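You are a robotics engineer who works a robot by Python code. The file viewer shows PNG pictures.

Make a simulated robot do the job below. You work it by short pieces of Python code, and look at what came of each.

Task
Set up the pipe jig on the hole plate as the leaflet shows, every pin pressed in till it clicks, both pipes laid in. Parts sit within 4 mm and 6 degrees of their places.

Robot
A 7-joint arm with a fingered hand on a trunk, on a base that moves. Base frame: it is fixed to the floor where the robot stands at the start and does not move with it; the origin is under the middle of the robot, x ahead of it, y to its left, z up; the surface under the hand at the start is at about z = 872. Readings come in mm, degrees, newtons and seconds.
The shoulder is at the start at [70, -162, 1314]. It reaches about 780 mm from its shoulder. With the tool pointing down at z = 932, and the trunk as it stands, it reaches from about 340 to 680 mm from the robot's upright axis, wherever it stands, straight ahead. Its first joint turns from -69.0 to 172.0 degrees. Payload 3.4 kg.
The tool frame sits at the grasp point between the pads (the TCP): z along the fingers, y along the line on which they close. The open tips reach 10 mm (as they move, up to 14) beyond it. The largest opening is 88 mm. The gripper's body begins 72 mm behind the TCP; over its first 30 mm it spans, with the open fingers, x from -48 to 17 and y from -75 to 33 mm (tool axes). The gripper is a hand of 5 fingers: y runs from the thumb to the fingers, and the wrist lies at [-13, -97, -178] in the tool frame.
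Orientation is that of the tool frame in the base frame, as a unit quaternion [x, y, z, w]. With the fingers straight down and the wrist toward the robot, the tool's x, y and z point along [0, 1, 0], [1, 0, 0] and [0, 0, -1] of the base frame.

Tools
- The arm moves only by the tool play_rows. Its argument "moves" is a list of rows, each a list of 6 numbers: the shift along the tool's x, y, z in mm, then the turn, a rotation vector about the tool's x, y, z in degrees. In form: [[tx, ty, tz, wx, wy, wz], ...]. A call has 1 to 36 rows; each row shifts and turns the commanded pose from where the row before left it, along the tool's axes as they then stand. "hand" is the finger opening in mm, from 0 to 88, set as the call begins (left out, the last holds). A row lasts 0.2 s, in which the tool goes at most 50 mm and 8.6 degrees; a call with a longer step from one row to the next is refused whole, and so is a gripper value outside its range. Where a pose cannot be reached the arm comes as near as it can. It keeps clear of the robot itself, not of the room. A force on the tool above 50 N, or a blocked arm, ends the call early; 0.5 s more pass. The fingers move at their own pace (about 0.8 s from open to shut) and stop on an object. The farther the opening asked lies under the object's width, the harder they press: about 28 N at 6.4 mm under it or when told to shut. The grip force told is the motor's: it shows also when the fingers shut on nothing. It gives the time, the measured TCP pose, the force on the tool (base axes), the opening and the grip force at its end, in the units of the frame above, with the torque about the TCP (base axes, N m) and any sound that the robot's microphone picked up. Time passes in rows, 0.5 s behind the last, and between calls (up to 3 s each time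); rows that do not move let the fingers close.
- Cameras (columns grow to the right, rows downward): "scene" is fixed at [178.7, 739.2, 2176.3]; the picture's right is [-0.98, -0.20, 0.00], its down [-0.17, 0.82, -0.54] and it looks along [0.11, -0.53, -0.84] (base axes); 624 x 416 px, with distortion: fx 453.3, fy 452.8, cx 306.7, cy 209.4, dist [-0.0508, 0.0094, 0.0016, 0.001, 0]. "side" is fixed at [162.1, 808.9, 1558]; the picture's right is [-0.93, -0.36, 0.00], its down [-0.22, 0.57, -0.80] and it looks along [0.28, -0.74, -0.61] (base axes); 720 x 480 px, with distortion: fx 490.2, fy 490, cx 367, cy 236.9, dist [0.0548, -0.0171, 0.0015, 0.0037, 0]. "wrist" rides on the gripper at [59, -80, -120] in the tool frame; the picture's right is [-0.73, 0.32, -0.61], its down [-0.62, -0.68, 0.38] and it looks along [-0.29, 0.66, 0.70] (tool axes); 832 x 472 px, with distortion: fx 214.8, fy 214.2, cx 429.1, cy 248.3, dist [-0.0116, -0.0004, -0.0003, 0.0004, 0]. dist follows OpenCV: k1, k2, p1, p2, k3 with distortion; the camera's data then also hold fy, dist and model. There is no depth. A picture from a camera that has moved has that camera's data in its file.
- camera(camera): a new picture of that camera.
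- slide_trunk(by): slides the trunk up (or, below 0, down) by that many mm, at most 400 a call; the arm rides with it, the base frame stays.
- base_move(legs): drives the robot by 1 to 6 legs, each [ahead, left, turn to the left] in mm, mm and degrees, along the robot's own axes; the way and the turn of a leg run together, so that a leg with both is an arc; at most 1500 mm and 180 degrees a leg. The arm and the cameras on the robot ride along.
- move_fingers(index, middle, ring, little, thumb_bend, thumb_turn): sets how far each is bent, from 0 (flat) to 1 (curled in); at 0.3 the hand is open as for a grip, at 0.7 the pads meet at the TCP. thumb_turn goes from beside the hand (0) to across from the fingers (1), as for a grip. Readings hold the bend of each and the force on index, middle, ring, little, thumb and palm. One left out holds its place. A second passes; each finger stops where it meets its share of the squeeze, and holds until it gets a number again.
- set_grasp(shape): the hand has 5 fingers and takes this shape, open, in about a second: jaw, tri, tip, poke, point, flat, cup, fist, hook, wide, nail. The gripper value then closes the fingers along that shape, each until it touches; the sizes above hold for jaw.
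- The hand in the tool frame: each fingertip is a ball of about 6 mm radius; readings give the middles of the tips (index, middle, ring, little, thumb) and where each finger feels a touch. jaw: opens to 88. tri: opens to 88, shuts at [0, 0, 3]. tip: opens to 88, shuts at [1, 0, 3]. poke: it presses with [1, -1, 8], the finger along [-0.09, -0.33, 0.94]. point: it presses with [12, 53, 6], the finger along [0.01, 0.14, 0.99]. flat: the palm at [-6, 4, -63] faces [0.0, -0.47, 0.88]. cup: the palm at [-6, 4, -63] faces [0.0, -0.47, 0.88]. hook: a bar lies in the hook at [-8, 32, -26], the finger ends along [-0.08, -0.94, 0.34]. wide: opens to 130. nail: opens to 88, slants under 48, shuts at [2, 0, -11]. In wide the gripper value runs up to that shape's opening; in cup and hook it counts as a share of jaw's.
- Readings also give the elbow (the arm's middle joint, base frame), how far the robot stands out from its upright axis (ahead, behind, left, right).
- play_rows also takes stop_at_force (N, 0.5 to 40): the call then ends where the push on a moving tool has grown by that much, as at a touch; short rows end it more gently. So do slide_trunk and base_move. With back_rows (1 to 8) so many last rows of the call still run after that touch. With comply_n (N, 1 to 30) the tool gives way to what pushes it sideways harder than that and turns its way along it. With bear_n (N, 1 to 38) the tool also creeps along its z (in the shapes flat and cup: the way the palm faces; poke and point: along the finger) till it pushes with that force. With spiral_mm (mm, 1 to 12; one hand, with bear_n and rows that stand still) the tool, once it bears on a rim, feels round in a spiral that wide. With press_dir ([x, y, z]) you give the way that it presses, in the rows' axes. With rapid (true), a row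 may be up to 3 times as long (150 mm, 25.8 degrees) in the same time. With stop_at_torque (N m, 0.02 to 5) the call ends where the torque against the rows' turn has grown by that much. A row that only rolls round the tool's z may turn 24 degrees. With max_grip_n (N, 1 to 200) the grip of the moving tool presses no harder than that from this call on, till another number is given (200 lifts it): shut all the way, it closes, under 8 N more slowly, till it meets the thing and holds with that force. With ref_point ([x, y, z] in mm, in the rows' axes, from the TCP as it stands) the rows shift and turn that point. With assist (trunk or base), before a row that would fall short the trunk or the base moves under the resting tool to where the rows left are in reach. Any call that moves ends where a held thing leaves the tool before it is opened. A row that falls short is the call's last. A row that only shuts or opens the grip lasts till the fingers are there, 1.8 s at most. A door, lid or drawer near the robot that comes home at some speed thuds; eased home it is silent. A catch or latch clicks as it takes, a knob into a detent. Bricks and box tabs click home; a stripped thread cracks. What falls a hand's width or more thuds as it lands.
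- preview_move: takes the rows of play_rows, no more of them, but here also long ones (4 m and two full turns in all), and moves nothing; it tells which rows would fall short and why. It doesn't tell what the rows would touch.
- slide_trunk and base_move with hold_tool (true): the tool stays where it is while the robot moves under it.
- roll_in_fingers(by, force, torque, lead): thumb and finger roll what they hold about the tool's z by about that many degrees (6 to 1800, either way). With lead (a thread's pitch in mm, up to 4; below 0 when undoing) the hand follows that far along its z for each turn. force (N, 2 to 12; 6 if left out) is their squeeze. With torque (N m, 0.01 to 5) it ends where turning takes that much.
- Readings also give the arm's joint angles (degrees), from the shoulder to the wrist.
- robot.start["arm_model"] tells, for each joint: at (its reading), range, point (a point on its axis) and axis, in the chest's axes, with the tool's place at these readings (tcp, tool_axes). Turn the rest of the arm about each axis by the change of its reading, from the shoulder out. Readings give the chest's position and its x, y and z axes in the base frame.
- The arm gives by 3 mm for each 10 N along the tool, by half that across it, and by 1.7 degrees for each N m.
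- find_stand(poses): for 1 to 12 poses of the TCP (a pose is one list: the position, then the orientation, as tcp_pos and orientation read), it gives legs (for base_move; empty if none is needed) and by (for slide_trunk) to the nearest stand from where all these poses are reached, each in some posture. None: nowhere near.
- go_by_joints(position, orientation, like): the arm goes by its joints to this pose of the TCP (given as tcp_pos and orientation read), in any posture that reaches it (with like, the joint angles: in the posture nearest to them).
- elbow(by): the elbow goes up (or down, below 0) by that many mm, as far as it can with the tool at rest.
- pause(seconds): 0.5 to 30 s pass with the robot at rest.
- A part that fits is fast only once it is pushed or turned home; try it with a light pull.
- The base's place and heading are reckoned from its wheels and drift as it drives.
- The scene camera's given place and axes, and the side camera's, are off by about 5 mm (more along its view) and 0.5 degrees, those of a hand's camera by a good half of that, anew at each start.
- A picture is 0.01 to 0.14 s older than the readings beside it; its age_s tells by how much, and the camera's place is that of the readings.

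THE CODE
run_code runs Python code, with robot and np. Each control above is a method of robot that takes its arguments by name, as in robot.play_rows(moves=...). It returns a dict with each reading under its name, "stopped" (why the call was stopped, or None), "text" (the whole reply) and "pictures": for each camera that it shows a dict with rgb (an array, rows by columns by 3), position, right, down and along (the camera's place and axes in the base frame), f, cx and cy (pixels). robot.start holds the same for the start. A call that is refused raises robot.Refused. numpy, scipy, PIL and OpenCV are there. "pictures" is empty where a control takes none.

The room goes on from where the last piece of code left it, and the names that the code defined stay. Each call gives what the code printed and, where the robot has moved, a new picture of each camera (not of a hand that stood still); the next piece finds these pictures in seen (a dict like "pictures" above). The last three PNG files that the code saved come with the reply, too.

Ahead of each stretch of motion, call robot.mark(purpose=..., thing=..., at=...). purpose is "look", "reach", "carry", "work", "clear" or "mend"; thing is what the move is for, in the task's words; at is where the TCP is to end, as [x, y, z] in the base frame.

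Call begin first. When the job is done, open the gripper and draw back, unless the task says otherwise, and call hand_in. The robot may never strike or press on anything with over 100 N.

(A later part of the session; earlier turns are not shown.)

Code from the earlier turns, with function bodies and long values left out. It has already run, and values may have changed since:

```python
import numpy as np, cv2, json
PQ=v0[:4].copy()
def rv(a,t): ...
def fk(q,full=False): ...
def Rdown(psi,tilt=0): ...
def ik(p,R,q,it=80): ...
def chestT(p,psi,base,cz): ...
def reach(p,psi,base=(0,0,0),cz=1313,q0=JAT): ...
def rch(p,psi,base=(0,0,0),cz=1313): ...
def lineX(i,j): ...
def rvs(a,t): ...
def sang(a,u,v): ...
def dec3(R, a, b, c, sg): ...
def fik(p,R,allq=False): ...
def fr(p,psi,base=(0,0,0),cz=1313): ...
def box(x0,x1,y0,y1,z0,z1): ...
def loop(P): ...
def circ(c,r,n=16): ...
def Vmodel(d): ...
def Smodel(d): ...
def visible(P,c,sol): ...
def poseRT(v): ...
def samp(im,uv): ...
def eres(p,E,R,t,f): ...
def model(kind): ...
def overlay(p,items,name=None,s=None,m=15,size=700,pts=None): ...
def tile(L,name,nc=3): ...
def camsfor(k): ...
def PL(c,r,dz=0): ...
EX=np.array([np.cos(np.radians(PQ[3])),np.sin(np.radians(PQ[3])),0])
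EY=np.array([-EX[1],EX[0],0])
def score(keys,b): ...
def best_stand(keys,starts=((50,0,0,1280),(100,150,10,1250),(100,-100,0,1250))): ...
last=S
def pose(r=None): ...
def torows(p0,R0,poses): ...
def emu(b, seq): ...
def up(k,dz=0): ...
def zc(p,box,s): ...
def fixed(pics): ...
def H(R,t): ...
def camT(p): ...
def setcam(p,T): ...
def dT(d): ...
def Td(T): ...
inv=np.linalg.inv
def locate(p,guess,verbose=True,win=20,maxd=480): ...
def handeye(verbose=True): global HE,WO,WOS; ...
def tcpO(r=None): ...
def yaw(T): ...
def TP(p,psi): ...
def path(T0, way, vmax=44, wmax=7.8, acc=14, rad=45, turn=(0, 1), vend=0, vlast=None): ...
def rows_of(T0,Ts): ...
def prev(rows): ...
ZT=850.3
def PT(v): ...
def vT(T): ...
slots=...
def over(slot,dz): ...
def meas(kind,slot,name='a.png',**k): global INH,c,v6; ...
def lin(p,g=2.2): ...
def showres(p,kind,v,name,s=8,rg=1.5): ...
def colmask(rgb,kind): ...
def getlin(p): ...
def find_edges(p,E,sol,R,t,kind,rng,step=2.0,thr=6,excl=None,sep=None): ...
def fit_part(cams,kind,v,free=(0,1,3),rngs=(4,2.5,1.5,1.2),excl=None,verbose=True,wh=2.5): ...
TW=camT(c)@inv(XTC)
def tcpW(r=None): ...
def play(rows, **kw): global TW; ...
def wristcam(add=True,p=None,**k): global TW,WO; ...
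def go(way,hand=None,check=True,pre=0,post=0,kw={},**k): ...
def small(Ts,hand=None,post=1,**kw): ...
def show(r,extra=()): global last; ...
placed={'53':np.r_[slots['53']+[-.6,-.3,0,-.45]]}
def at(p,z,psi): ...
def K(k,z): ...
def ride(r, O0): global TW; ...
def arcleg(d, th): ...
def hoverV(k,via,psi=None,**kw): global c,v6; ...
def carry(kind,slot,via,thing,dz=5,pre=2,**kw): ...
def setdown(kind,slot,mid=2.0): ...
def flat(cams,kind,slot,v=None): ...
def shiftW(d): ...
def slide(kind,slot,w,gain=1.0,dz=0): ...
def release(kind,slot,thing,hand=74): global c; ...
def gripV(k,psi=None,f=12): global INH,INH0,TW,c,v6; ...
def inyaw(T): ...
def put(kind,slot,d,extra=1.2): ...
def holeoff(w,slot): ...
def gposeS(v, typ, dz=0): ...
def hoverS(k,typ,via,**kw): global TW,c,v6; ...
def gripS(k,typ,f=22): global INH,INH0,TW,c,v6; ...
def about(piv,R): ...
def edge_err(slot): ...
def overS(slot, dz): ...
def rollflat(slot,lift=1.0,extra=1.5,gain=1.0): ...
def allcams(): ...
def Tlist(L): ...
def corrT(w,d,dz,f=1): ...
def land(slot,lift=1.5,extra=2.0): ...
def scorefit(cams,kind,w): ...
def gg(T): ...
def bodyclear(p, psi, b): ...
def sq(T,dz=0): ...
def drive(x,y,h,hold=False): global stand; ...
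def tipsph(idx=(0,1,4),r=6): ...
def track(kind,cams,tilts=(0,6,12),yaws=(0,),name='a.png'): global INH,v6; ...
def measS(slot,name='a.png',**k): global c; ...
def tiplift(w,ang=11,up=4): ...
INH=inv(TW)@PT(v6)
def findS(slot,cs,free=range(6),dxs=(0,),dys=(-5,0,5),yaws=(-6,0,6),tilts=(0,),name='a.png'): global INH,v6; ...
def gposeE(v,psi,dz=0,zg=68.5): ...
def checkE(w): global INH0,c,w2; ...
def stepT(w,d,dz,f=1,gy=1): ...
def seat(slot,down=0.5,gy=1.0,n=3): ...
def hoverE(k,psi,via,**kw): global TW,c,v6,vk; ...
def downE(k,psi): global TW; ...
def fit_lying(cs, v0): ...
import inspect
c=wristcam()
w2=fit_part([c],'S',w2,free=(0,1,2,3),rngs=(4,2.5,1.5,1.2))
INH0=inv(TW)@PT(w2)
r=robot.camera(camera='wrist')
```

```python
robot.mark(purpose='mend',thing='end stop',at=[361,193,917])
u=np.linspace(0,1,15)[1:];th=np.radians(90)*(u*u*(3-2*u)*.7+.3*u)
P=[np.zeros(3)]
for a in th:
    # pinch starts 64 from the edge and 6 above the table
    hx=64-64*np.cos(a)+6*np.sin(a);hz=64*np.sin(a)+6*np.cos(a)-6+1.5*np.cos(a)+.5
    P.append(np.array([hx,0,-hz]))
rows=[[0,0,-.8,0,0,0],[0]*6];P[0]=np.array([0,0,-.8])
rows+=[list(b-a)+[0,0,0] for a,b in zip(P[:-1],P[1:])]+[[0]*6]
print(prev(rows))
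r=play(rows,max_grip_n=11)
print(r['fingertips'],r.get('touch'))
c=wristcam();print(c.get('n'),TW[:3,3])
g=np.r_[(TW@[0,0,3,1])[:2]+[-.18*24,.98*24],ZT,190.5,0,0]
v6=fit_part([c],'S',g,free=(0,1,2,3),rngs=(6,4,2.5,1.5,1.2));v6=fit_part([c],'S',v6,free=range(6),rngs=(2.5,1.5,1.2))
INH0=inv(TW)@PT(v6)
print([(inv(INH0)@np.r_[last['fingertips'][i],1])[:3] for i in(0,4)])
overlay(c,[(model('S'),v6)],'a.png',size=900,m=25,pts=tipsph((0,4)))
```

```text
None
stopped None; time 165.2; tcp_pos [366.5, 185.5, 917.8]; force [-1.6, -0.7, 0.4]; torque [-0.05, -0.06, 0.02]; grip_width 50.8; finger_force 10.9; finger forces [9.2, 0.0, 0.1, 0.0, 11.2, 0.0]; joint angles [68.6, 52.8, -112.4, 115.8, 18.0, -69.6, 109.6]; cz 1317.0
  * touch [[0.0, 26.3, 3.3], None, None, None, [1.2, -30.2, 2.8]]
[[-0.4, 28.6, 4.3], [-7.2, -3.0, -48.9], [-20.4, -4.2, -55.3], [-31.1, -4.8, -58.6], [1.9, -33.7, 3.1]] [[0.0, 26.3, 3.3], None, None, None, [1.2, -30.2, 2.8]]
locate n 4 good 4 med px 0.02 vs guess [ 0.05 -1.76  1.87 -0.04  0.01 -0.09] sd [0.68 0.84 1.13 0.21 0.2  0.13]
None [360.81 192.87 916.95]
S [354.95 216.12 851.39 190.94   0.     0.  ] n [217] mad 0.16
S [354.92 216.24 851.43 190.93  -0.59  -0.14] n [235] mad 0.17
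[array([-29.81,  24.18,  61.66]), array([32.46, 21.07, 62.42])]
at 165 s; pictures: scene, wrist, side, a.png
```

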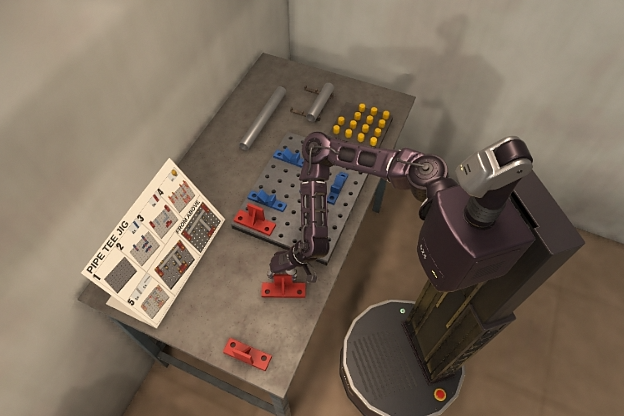

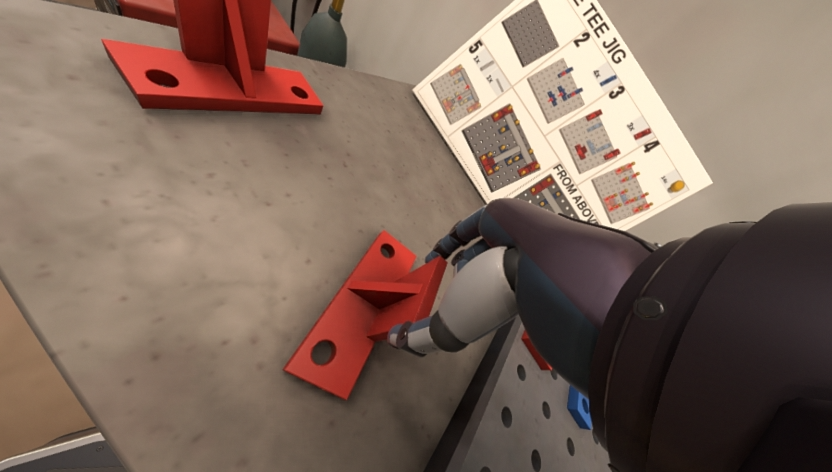

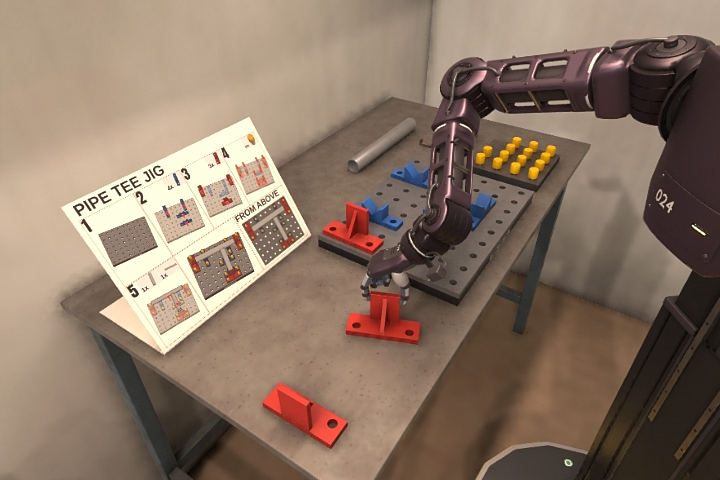

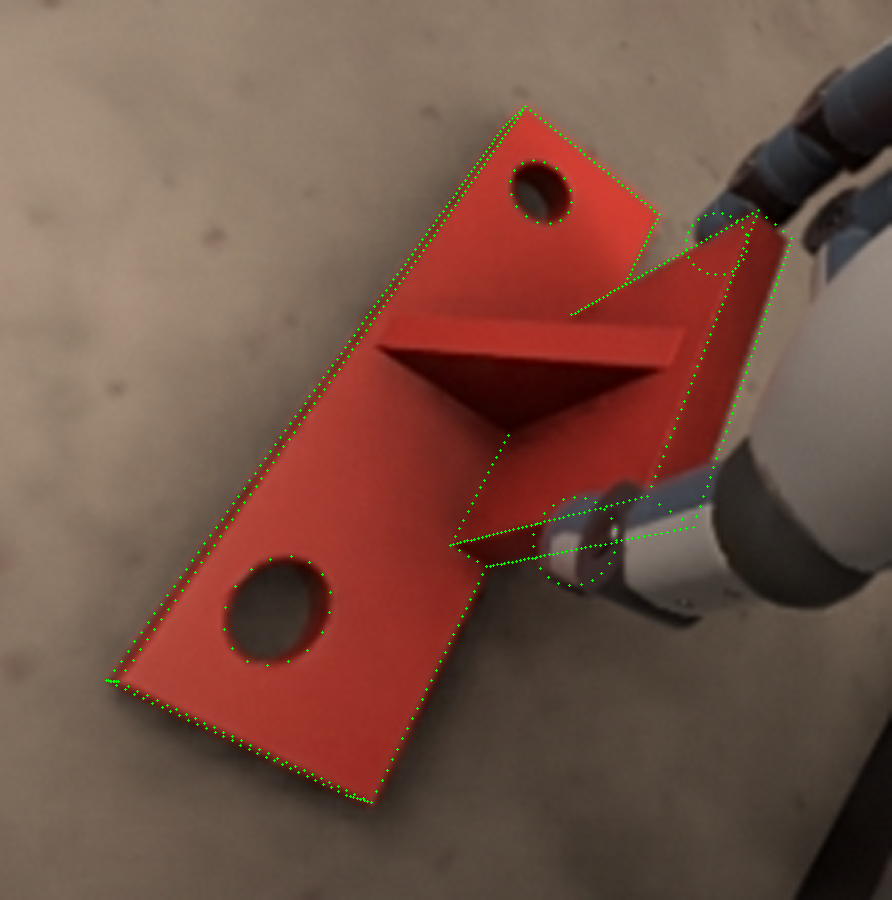

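```python
robot.mark(purpose='mend',thing='end stop',at=[361,190,916])
play([[0]*6,[-1.5,-.4,0,0,0,0],[-1.3,-.4,0,0,0,0]],hand=63)
print(last['fingertips'])
c=wristcam();print(c.get('n'),TW[:3,3])
v6=fit_part([c],'S',v6,free=range(6),rngs=(4,2.5,1.5,1.2))
INH0=inv(TW)@PT(v6)
print([(inv(INH0)@np.r_[last['fingertips'][i],1])[:3] for i in(0,4)])
overlay(c,[(model('S'),v6)],'a.png',size=900,m=25,pts=tipsph((0,4)))
print(PL(0,3),PL(0,6),PL(2,6),PL(5,6),EX,EY)
```

```text
stopped None; time 166.9; tcp_pos [366.0, 183.4, 916.6]; force [0.4, -0.4, -0.3]; torque [-0.02, -0.02, 0.01]; grip_width 65.4; finger_force 0.1; finger forces [0.1, 0.1, 0.0, 0.0, 0.0, 0.0]; joint angles [68.3, 53.3, -112.4, 116.1, 17.6, -69.4, 109.7]; cz 1316.7
[[-0.1, 37.6, 4.3], [-7.2, -4.3, -40.5], [-21.3, -4.7, -47.3], [-31.3, -7.5, -54.4], [1.2, -39.2, 3.1]]
locate n 4 good 4 med px 0.01 vs guess [-1.04 -1.51  2.55 -0.08 -0.02 -0.05] sd [0.68 0.83 1.12 0.21 0.2  0.12]
None [360.51 189.97 916.93]
S [355.38 215.69 852.6  190.92  -0.41  -0.19] n [250] mad 0.16
[array([-37.58,  26.35,  60.51]), array([39.2 , 24.07, 61.11])]
[407.07  35.82 884.67] [260.42  67.37 884.67] [239.39 -30.4  884.67] [ 207.85 -177.04  884.67] [ 0.98 -0.21  0.  ] [0.21 0.98 0.  ]
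at 167 s; pictures: scene, wrist, side, a.png
```

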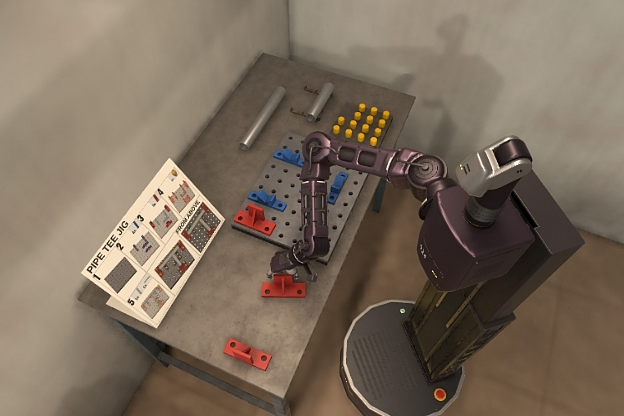

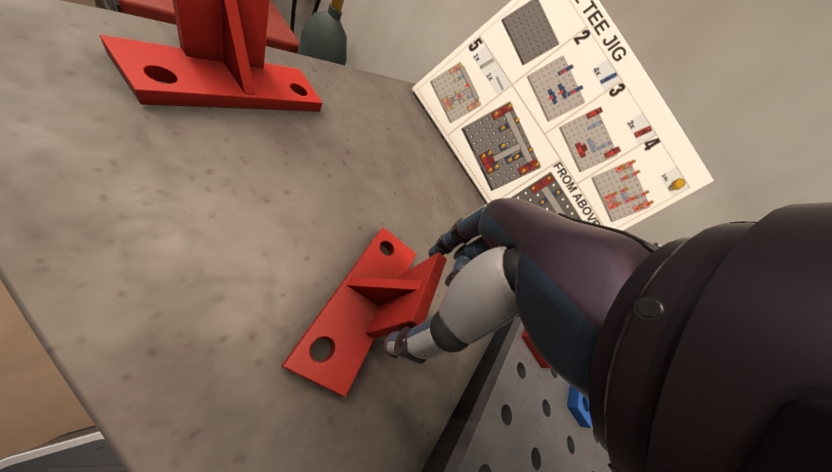

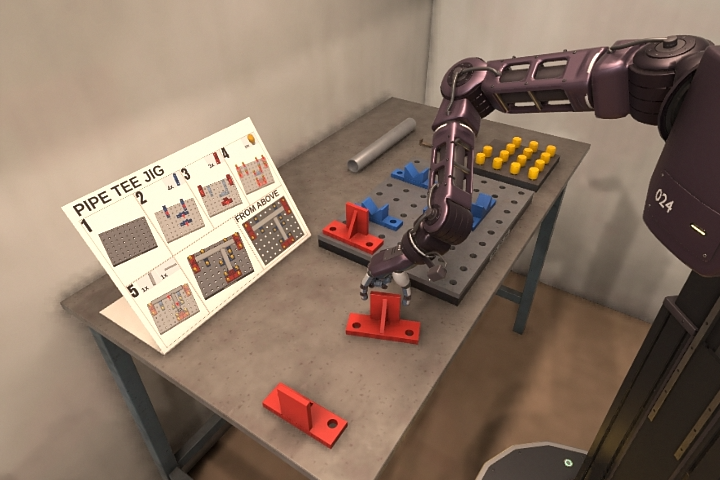

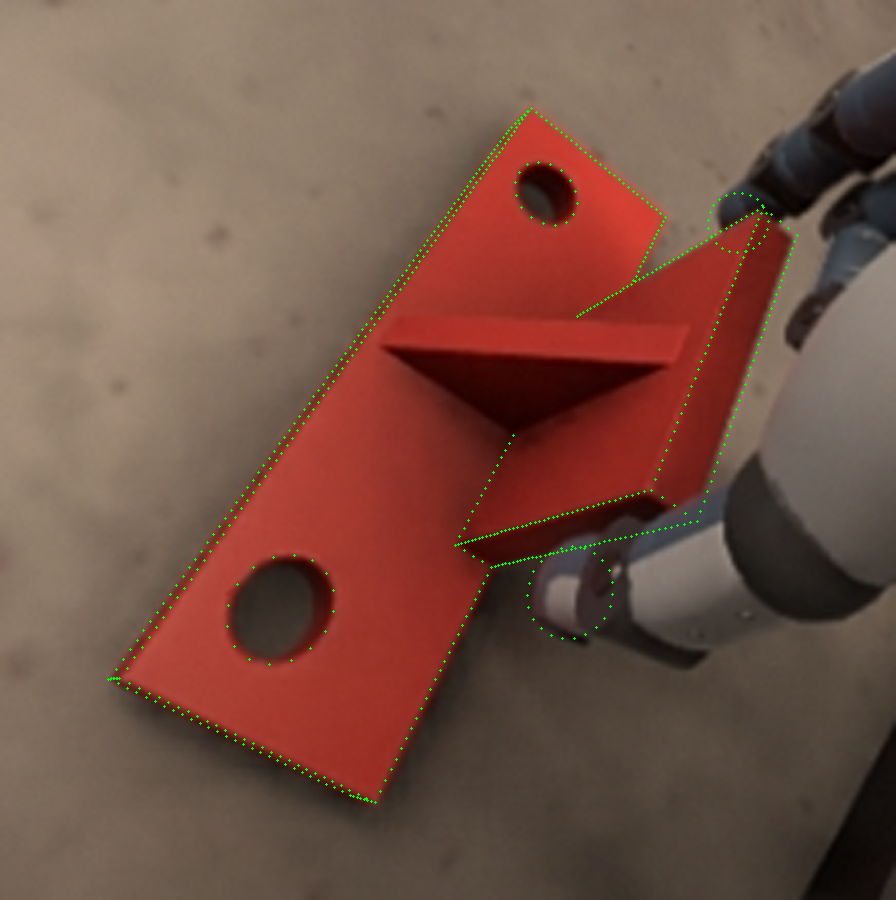

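```python
play([[0]*6]*3,hand=0,max_grip_n=13)
print(last['fingertips'])
c=wristcam();print(c.get('n'),TW[:3,3])
v6=fit_part([c],'S',v6,free=range(6),rngs=(4,2.5,1.5,1.2))
INH0=inv(TW)@PT(v6)
print([(inv(INH0)@np.r_[last['fingertips'][i],1])[:3] for i in(0,4)])
overlay(c,[(model('S'),v6)],'a.png',size=900,m=25,pts=tipsph((0,4)))
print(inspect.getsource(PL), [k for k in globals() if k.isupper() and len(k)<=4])
```

```text
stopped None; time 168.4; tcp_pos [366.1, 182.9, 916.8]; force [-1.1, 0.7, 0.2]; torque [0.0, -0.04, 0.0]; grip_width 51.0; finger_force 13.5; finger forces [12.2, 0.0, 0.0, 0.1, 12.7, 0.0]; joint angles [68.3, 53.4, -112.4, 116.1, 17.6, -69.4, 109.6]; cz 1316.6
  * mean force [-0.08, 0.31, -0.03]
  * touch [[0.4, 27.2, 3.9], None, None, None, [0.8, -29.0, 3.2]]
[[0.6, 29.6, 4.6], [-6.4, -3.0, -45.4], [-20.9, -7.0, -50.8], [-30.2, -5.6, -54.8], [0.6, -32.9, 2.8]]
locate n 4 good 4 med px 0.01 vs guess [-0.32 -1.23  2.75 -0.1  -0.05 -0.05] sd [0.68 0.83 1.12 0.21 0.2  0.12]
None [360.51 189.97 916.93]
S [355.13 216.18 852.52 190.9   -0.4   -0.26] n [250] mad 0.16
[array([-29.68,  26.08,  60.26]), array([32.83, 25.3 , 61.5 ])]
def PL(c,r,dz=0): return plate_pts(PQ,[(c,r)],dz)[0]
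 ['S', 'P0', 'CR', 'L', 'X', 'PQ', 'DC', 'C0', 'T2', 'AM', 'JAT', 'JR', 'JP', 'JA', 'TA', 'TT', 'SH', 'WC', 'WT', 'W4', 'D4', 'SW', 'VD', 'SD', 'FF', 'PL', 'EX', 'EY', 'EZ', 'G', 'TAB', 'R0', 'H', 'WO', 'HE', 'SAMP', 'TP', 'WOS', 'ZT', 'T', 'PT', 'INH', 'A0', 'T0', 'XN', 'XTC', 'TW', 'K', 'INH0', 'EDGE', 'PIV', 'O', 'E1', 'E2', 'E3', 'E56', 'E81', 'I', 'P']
at 168 s; pictures: scene, wrist, side, a.png
```

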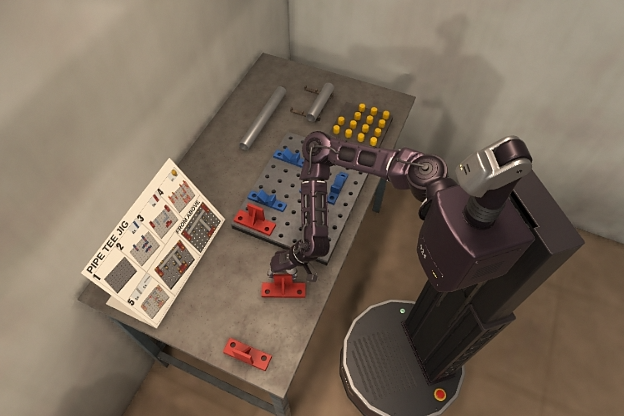

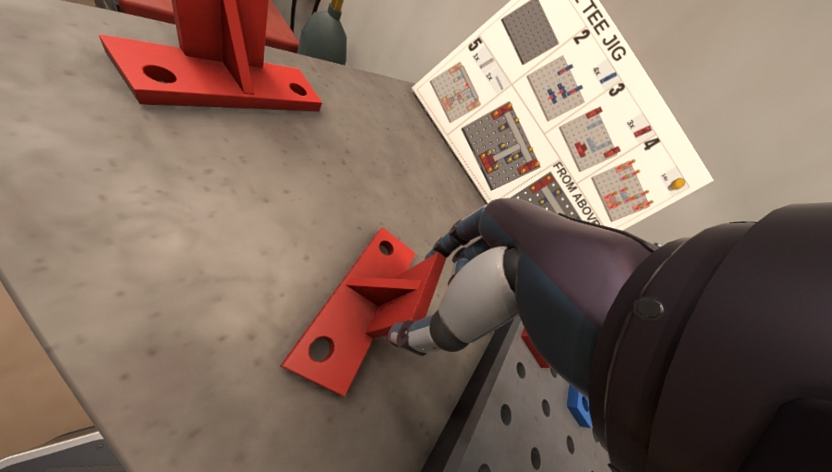

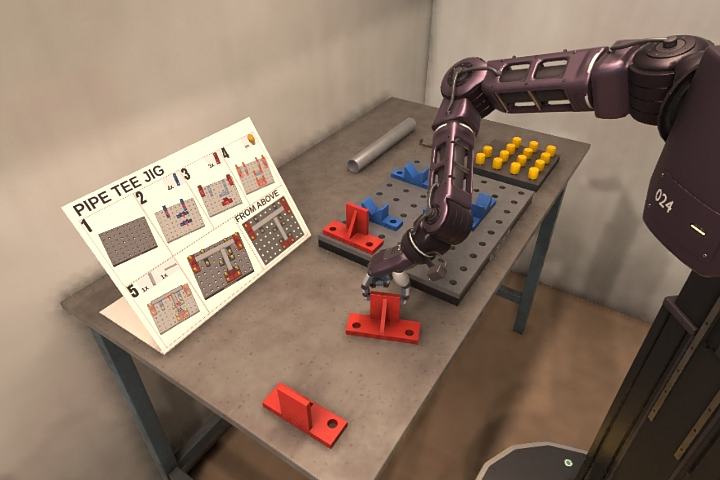

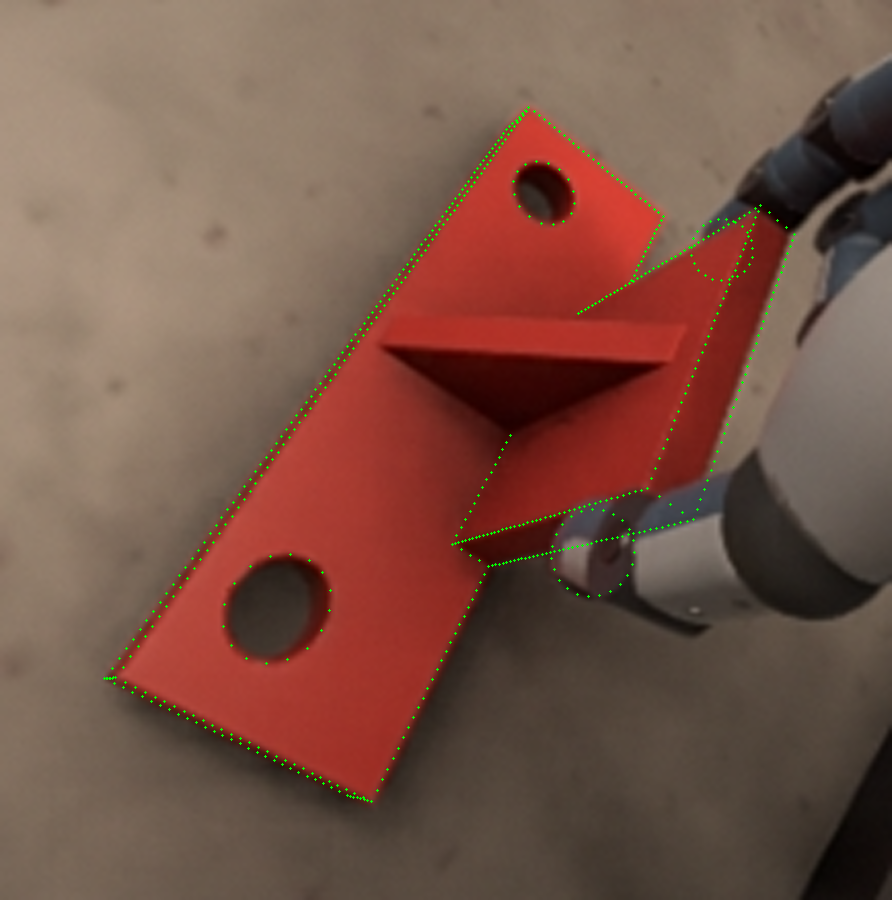

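```python
PIV=np.array([0,25.4,61.5])
zf=967-PQ[2]
Tg=TP(PL(1.85,5.8,zf),77.5)
robot.mark(purpose='carry',thing='end stop',at=gposeE(slots['56'],78,zg=65)[:3,3].round().tolist())
p0=TW[:3,3]
way=[p0+[0,0,22]-4*EY,p0+[0,0,51]-38*EY,PL(.6,4.7,zf),Tg]
Ts=path(TW,way,vmax=14,wmax=5.5,acc=3.5,rad=30,turn=(.5,1))
for T in Ts:
    q=T[:3,3]-PQ[:3];print('col %.2f row %.2f z %.1f yaw %.1f'%(4-q@EY/50,3-q@EX/50,T[2,3],yaw(T)))
print(len(Ts),prev(rows_of(TW,Ts)))
```

```text
col -2.81 row 4.56 z 919.6 yaw 10.2
col -2.79 row 4.56 z 925.5 yaw 10.2
col -2.73 row 4.56 z 934.3 yaw 10.2
col -2.58 row 4.56 z 944.6 yaw 10.2
col -2.38 row 4.56 z 954.1 yaw 10.2
col -2.15 row 4.56 z 961.3 yaw 10.2
col -1.89 row 4.57 z 965.6 yaw 10.2
col -1.62 row 4.58 z 967.5 yaw 10.2
col -1.34 row 4.60 z 967.7 yaw 10.2
col -1.07 row 4.61 z 967.6 yaw 10.2
col -0.80 row 4.63 z 967.5 yaw 10.2
col -0.52 row 4.64 z 967.4 yaw 10.6
col -0.25 row 4.65 z 967.3 yaw 15.1
col 0.00 row 4.67 z 967.2 yaw 20.4
col 0.21 row 4.69 z 967.1 yaw 25.8
col 0.40 row 4.74 z 967.1 yaw 31.2
col 0.58 row 4.80 z 967.0 yaw 36.6
col 0.74 row 4.87 z 967.0 yaw 42.0
col 0.89 row 4.97 z 967.0 yaw 47.4
col 1.03 row 5.08 z 967.0 yaw 52.8
col 1.17 row 5.20 z 967.0 yaw 58.2
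col 1.32 row 5.33 z 967.0 yaw 63.6
col 1.48 row 5.47 z 967.0 yaw 68.7
col 1.62 row 5.60 z 967.0 yaw 72.8
col 1.74 row 5.70 z 967.0 yaw 75.4
col 1.81 row 5.77 z 967.0 yaw 76.9
col 1.85 row 5.80 z 967.0 yaw 77.5
27 None
at 168 s; pictures: scene, wrist, side
```

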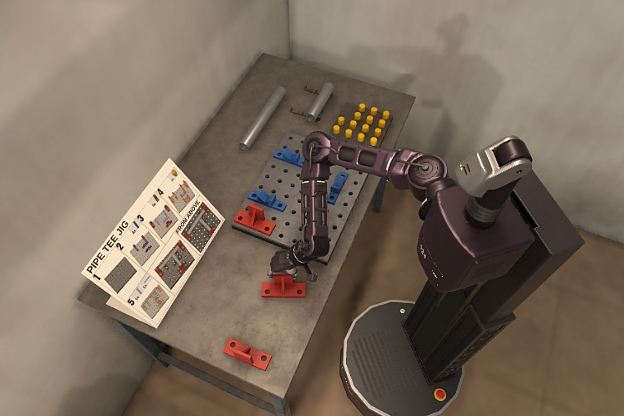

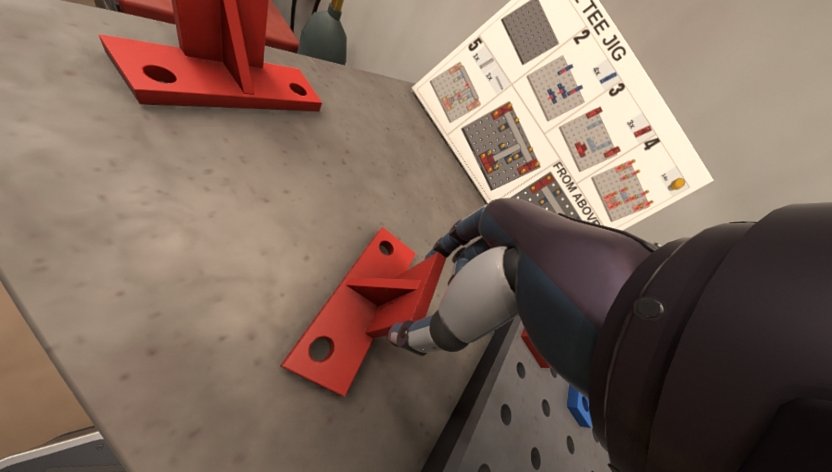

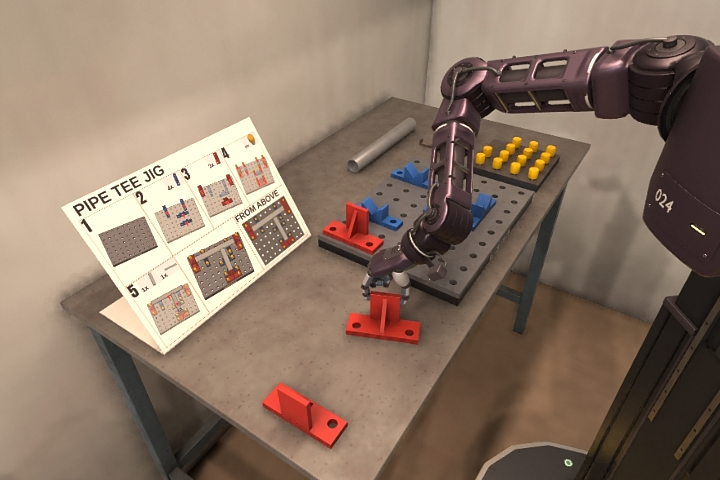

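```python
r=play(rows_of(TW,Ts)+[[0]*6])
print(last['fingertips'])
d=measS('56',tilts=(0,8,14),yaws=(-4,0,4))
print([(inv(INH)@np.r_[last['fingertips'][i],1])[:3] for i in(0,4)])
```

```text
stopped None; time 174.6; tcp_pos [252.6, -31.4, 969.4]; force [-0.5, 0.6, -8.5]; torque [0.01, -0.01, -0.02]; grip_width 51.2; finger_force 13.2; finger forces [12.2, 0.1, 0.0, 0.0, 11.9, 0.0]; joint angles [-20.8, 111.5, -50.5, 121.4, 55.2, 17.3, 2.2]; cz 1319.6
  * touch [[0.3, 27.5, 4.0], None, None, None, [-0.3, -28.5, 2.6]]
[[0.6, 29.4, 3.6], [-6.9, -1.6, -49.4], [-21.3, -4.3, -55.4], [-31.2, -5.6, -59.5], [0.2, -33.1, 3.1]]
locate n 9 good 9 med px 0.07 vs guess [ 5.01  2.    1.6  -0.03 -0.52  0.37] sd [0.35 0.52 0.31 0.11 0.07 0.05]
track (np.int64(559), array([ 245.18,  -23.98,  895.09, -101.16,   13.24,   -0.71]), 14, 0) pivot in hand [-0.77  0.28  6.5 ] inyaw 0.7
edge OFF [ 37.72 152.94   6.98   0.82] roll 13.2 pitch -0.7
[array([-29.12,  25.43,  64.72]), array([33.37, 24.5 , 64.95])]
at 175 s; pictures: scene, wrist, side, a.png
```

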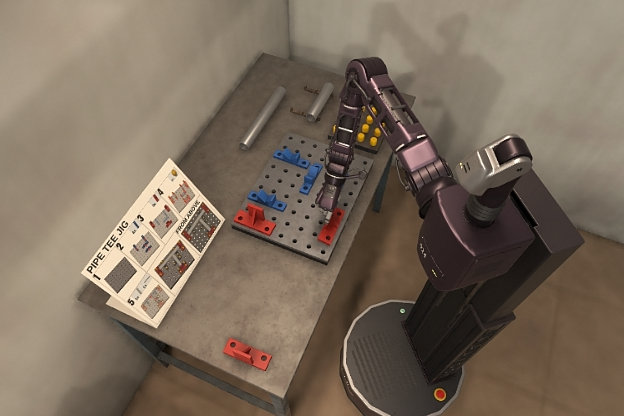

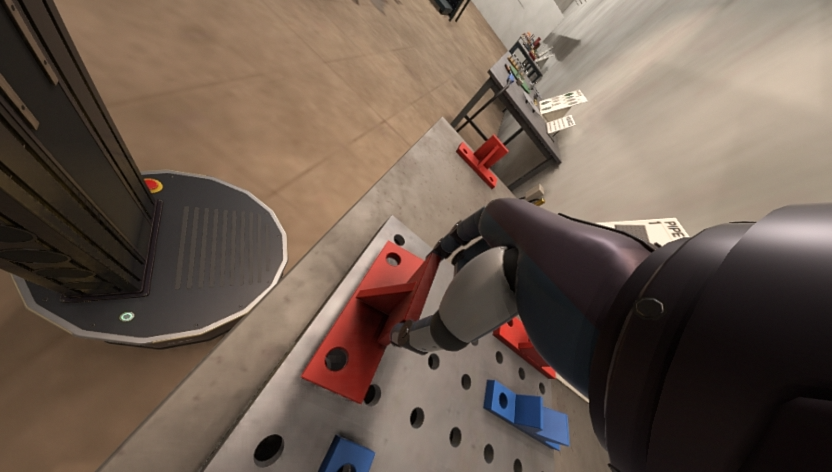

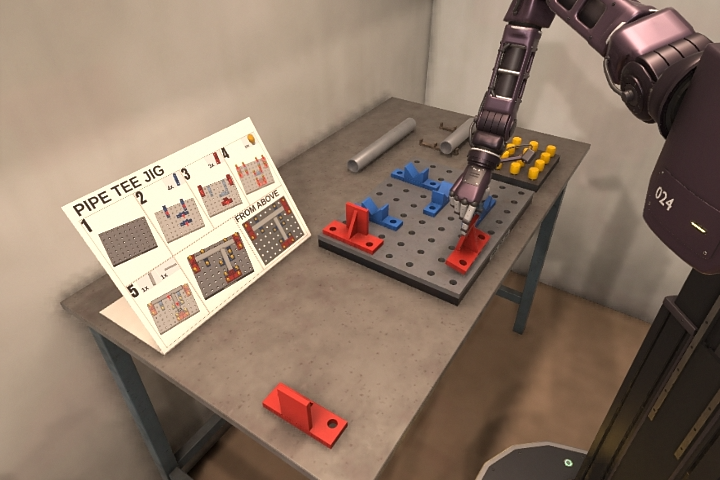

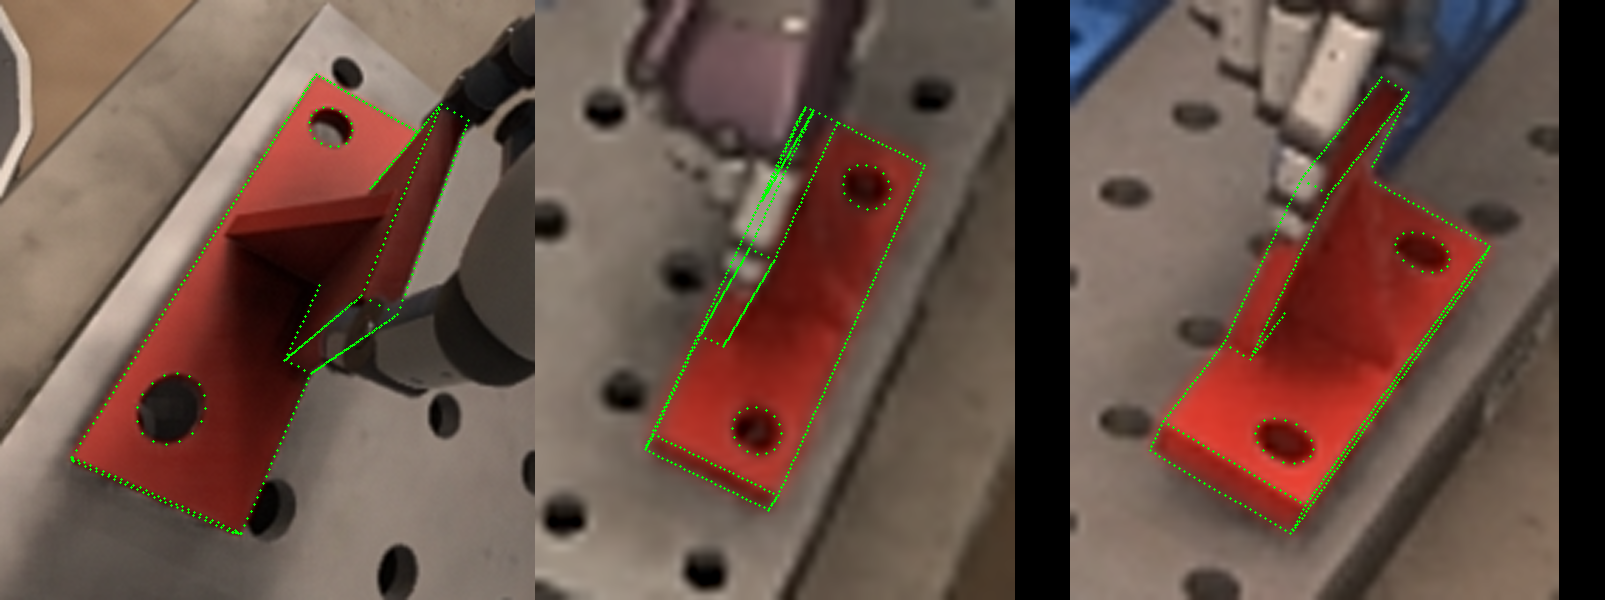

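```python
PIV=np.array([0,25.2,65.])
Tg=H(np.eye(3),-1.5*EX)@overS('56',3.5)
mid=(TW[:3,3]*.7+Tg[:3,3]*.3)-3.5*EX
go([mid,Tg],vmax=20,acc=5,rad=40,post=1)
d=measS('56',tilts=(8,14),yaws=(-2,2))
print([(inv(INH)@np.r_[last['fingertips'][i],1])[:3] for i in(0,4)], 'EX,EY off',d[:2]@EX[:2],d[:2]@EY[:2])
```

```text
edge OFF [ 37.72 152.94   6.98   0.82] roll 13.2 pitch -0.7
stopped None; time 178.0; tcp_pos [208.9, -182.5, 965.4]; force [0.0, -0.4, -8.6]; torque [0.01, 0.0, -0.03]; grip_width 50.7; finger_force 13.9; finger forces [12.5, 0.1, 0.0, 0.0, 12.4, 0.0]; joint angles [-25.1, 111.0, -74.1, 100.6, 48.9, 49.8, 0.2]; cz 1322.4
  * touch [[0.5, 27.1, 3.6], None, None, None, [0.3, -29.0, 2.7]]
rows 13 W [ 215.83 -178.15  963.8 ] yaw 76.60
locate n 13 good 12 med px 0.09 vs guess [-0.91 -1.13 -1.33 -0.12  0.22  0.01] sd [0.37 0.38 0.11 0.06 0.07 0.03]
track (np.int64(535), array([ 205.75, -176.64,  892.07, -102.95,   14.16,   -0.79]), 14, -2) pivot in hand [0.44 0.56 3.6 ] inyaw -0.1
edge OFF [-1.67  0.25  3.73 -1.01] roll 14.2 pitch -0.8
[array([-28.83,  25.32,  65.27]), array([34.17, 24.83, 65.57])] EX,EY off -1.6823708563068436 -0.10165890376641047
at 178 s; pictures: scene, wrist, side, a.png
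```

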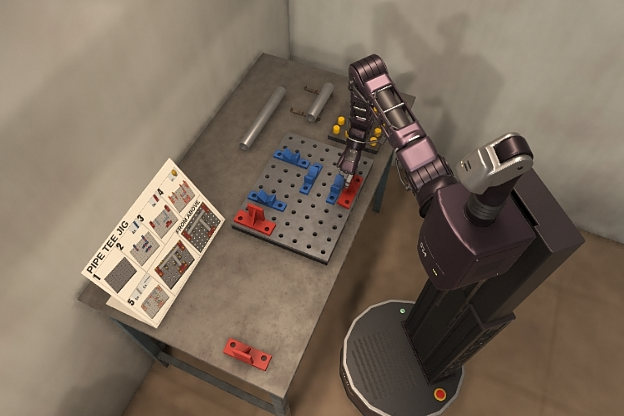

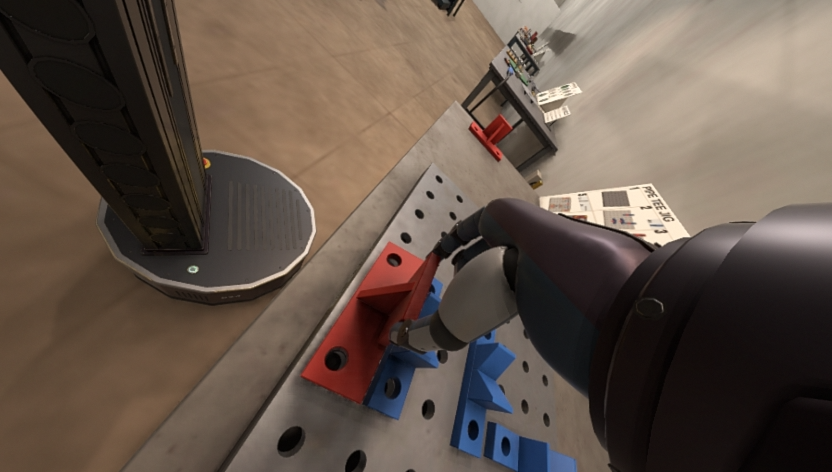

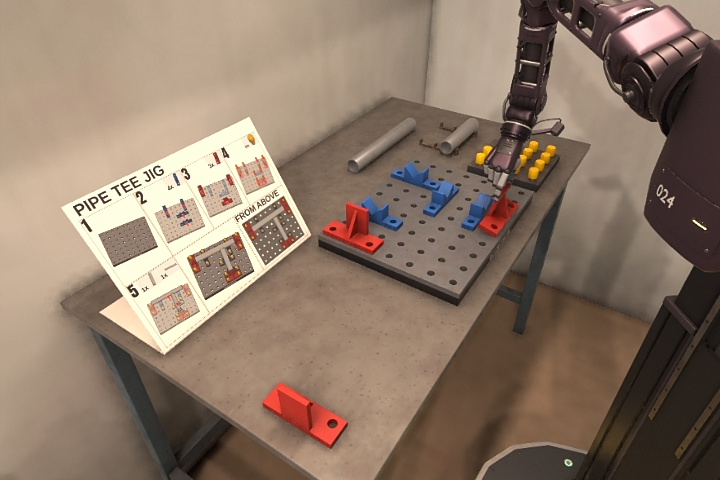

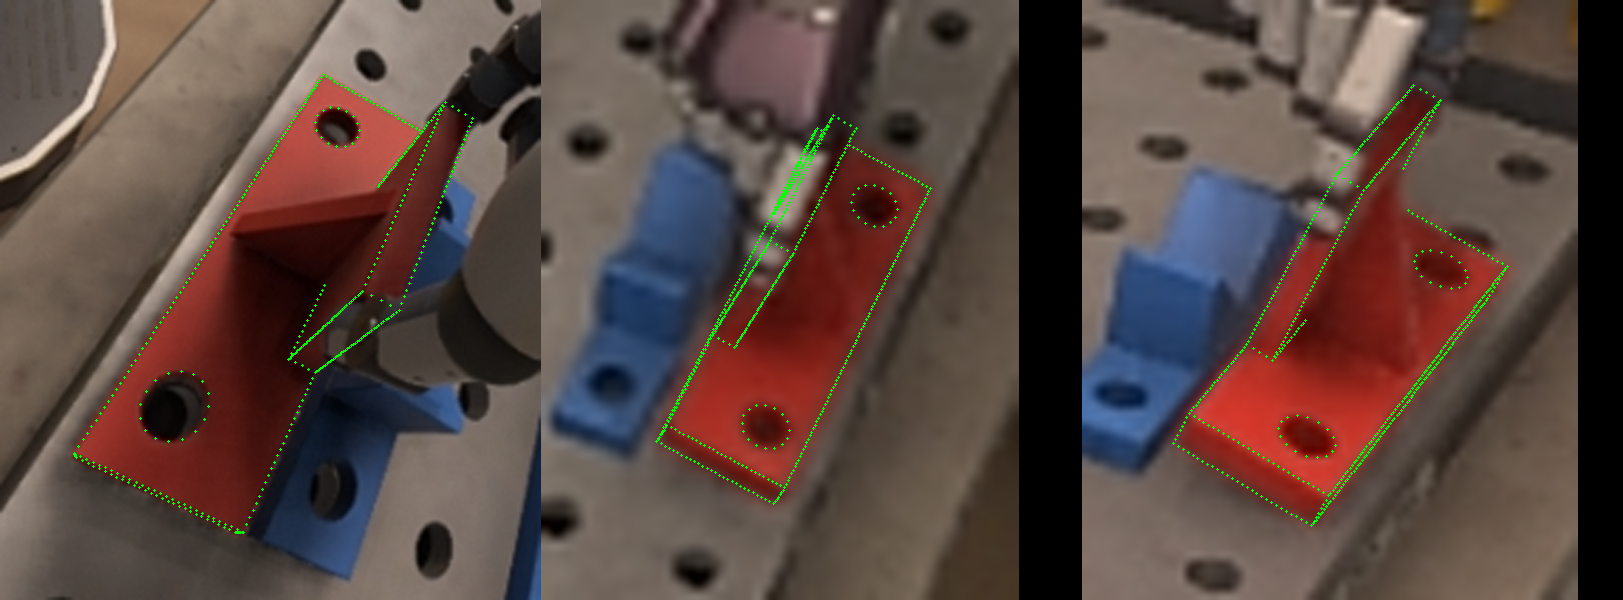

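```python
PIV=np.array([0,25.2,65.4])
d=land('56',extra=3.0)
w=flat([c],'S','56')
print([(inv(INH)@np.r_[last['fingertips'][i],1])[:3] for i in(0,4)])
```

```text
land: turn -1.0 corner off [-0.44  0.24  2.82]
stopped None; time 180.2; tcp_pos [228.3, -187.4, 954.0]; force [-0.3, -0.4, -2.4]; torque [0.03, 0.03, 0.04]; grip_width 50.1; finger_force 12.8; finger forces [12.6, 0.0, 0.0, 0.1, 12.2, 0.0]; joint angles [-26.9, 108.3, -68.9, 94.7, 44.2, 49.5, 6.1]; cz 1323.4
  * touch [[-0.7, 27.3, 4.8], None, None, None, [0.4, -28.6, 2.8]]
locate n 13 good 13 med px 0.05 vs guess [ 2.15 -1.35 -1.16  0.09 -0.04  0.09] sd [0.34 0.31 0.09 0.05 0.07 0.03]
track (np.int64(693), array([ 207.25, -176.11,  884.39, -102.4 ,   -0.27,   -0.07]), 0, 0) pivot in hand [1.17 0.33 2.81] inyaw -0.6
edge OFF [-0.6   0.94 -0.21 -0.26] roll -0.3 pitch -0.1
56 flat OFF [-0.56  0.83  0.   -0.26] holes [array([-0.34,  0.78]), array([-0.78,  0.88])]
[array([-29.07,  25.85,  64.58]), array([33.93, 25.58, 65.45])]
at 180 s; pictures: scene, wrist, side, a.png
```

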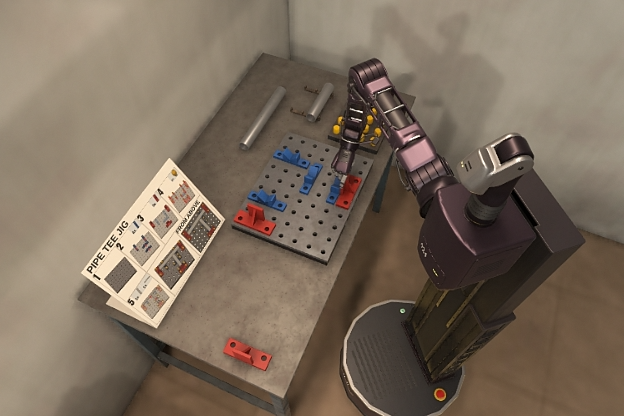

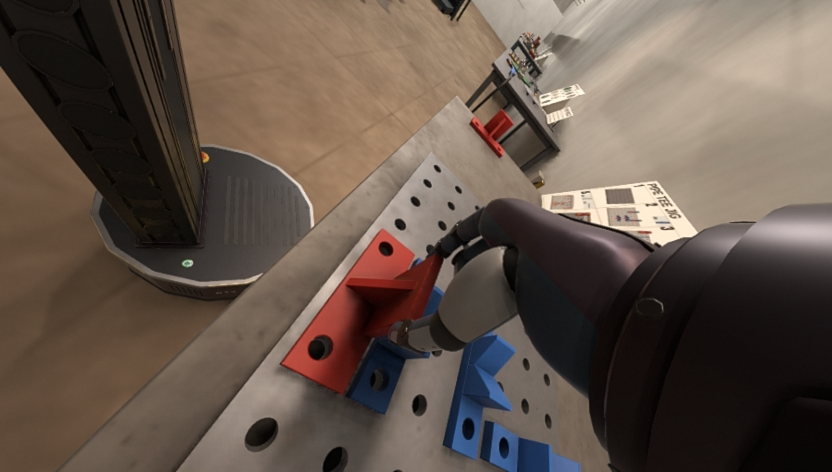

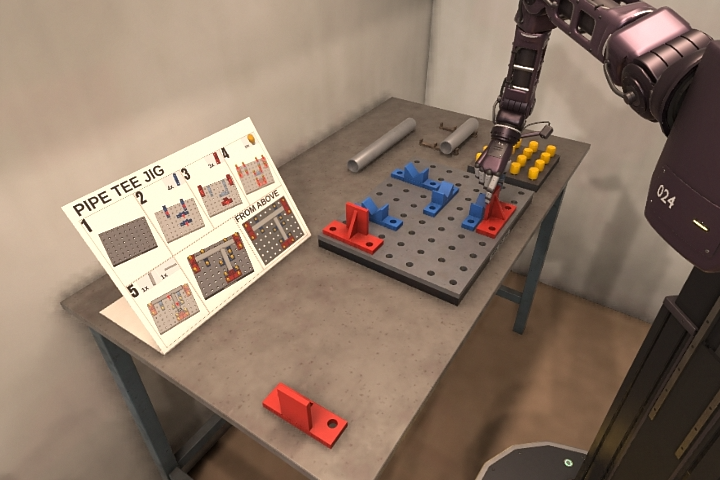

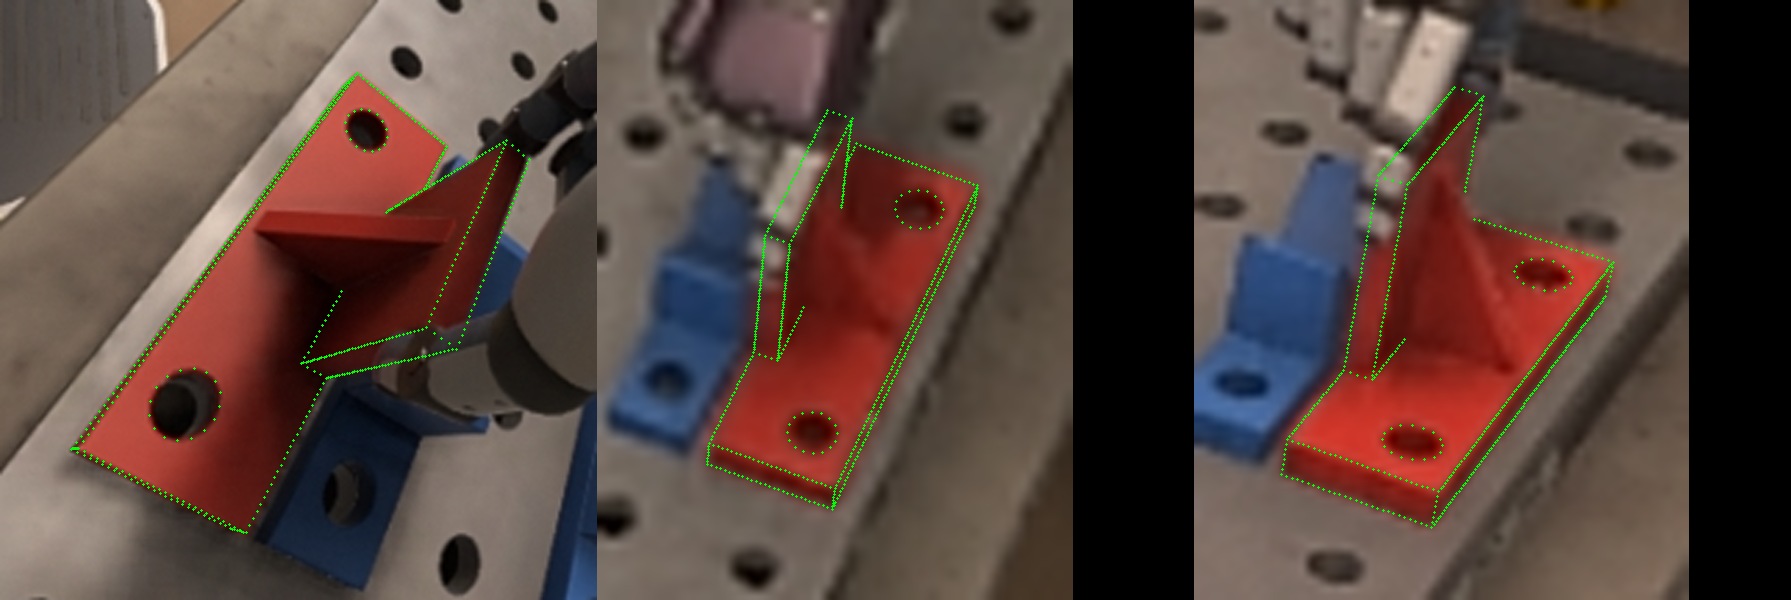

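```python
small([shiftW([.4,-.6,-.7])],post=1,max_grip_n=5)
release('S','56','end stop',hand=72)
print(placed['56']-slots['56'])
overlay(c,[(model('S'),placed['56']),(model('V'),placed['55'])],'a.png',size=900,m=25)
v55=flat([c],'V','55',placed['55'])
```

```text
stopped None; time 181.1; tcp_pos [228.7, -186.6, 951.6]; force [-1.1, 0.0, -0.4]; torque [0.06, 0.02, -0.07]; grip_width 50.3; finger_force 5.8; finger forces [6.4, 0.0, 0.0, 0.1, 6.0, 0.0]; joint angles [-26.9, 108.1, -68.8, 94.6, 44.2, 49.5, 6.1]; cz 1323.4
  * touch [[-0.3, 26.8, 3.9], None, None, None, [1.0, -28.3, 2.1]]
stopped None; time 182.8; tcp_pos [229.1, -187.6, 952.3]; force [-0.2, -0.2, 0.1]; torque [-0.02, 0.01, -0.01]; grip_width 74.5; finger_force 0.0; finger forces [0.1, 0.0, 0.1, 0.0, 0.0, 0.0]; joint angles [-26.9, 108.1, -68.9, 94.5, 44.1, 49.4, 6.2]; cz 1323.4
  * mean force [-0.41, 0.14, -0.02]
locate n 13 good 13 med px 0.06 vs guess [-0.32 -0.18  0.27 -0.08  0.02 -0.05] sd [0.35 0.3  0.09 0.05 0.07 0.03]
56 flat OFF [-0.56  0.86  0.   -0.3 ] holes [array([-0.3,  0.8]), array([-0.82,  0.91])]
[-0.56  0.86  0.   -0.3 ]
55 flat OFF [ 0.31  0.67  0.   -0.03] holes [array([0.28, 0.67]), array([0.33, 0.67])]
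at 183 s; pictures: scene, wrist, side, a.png
```

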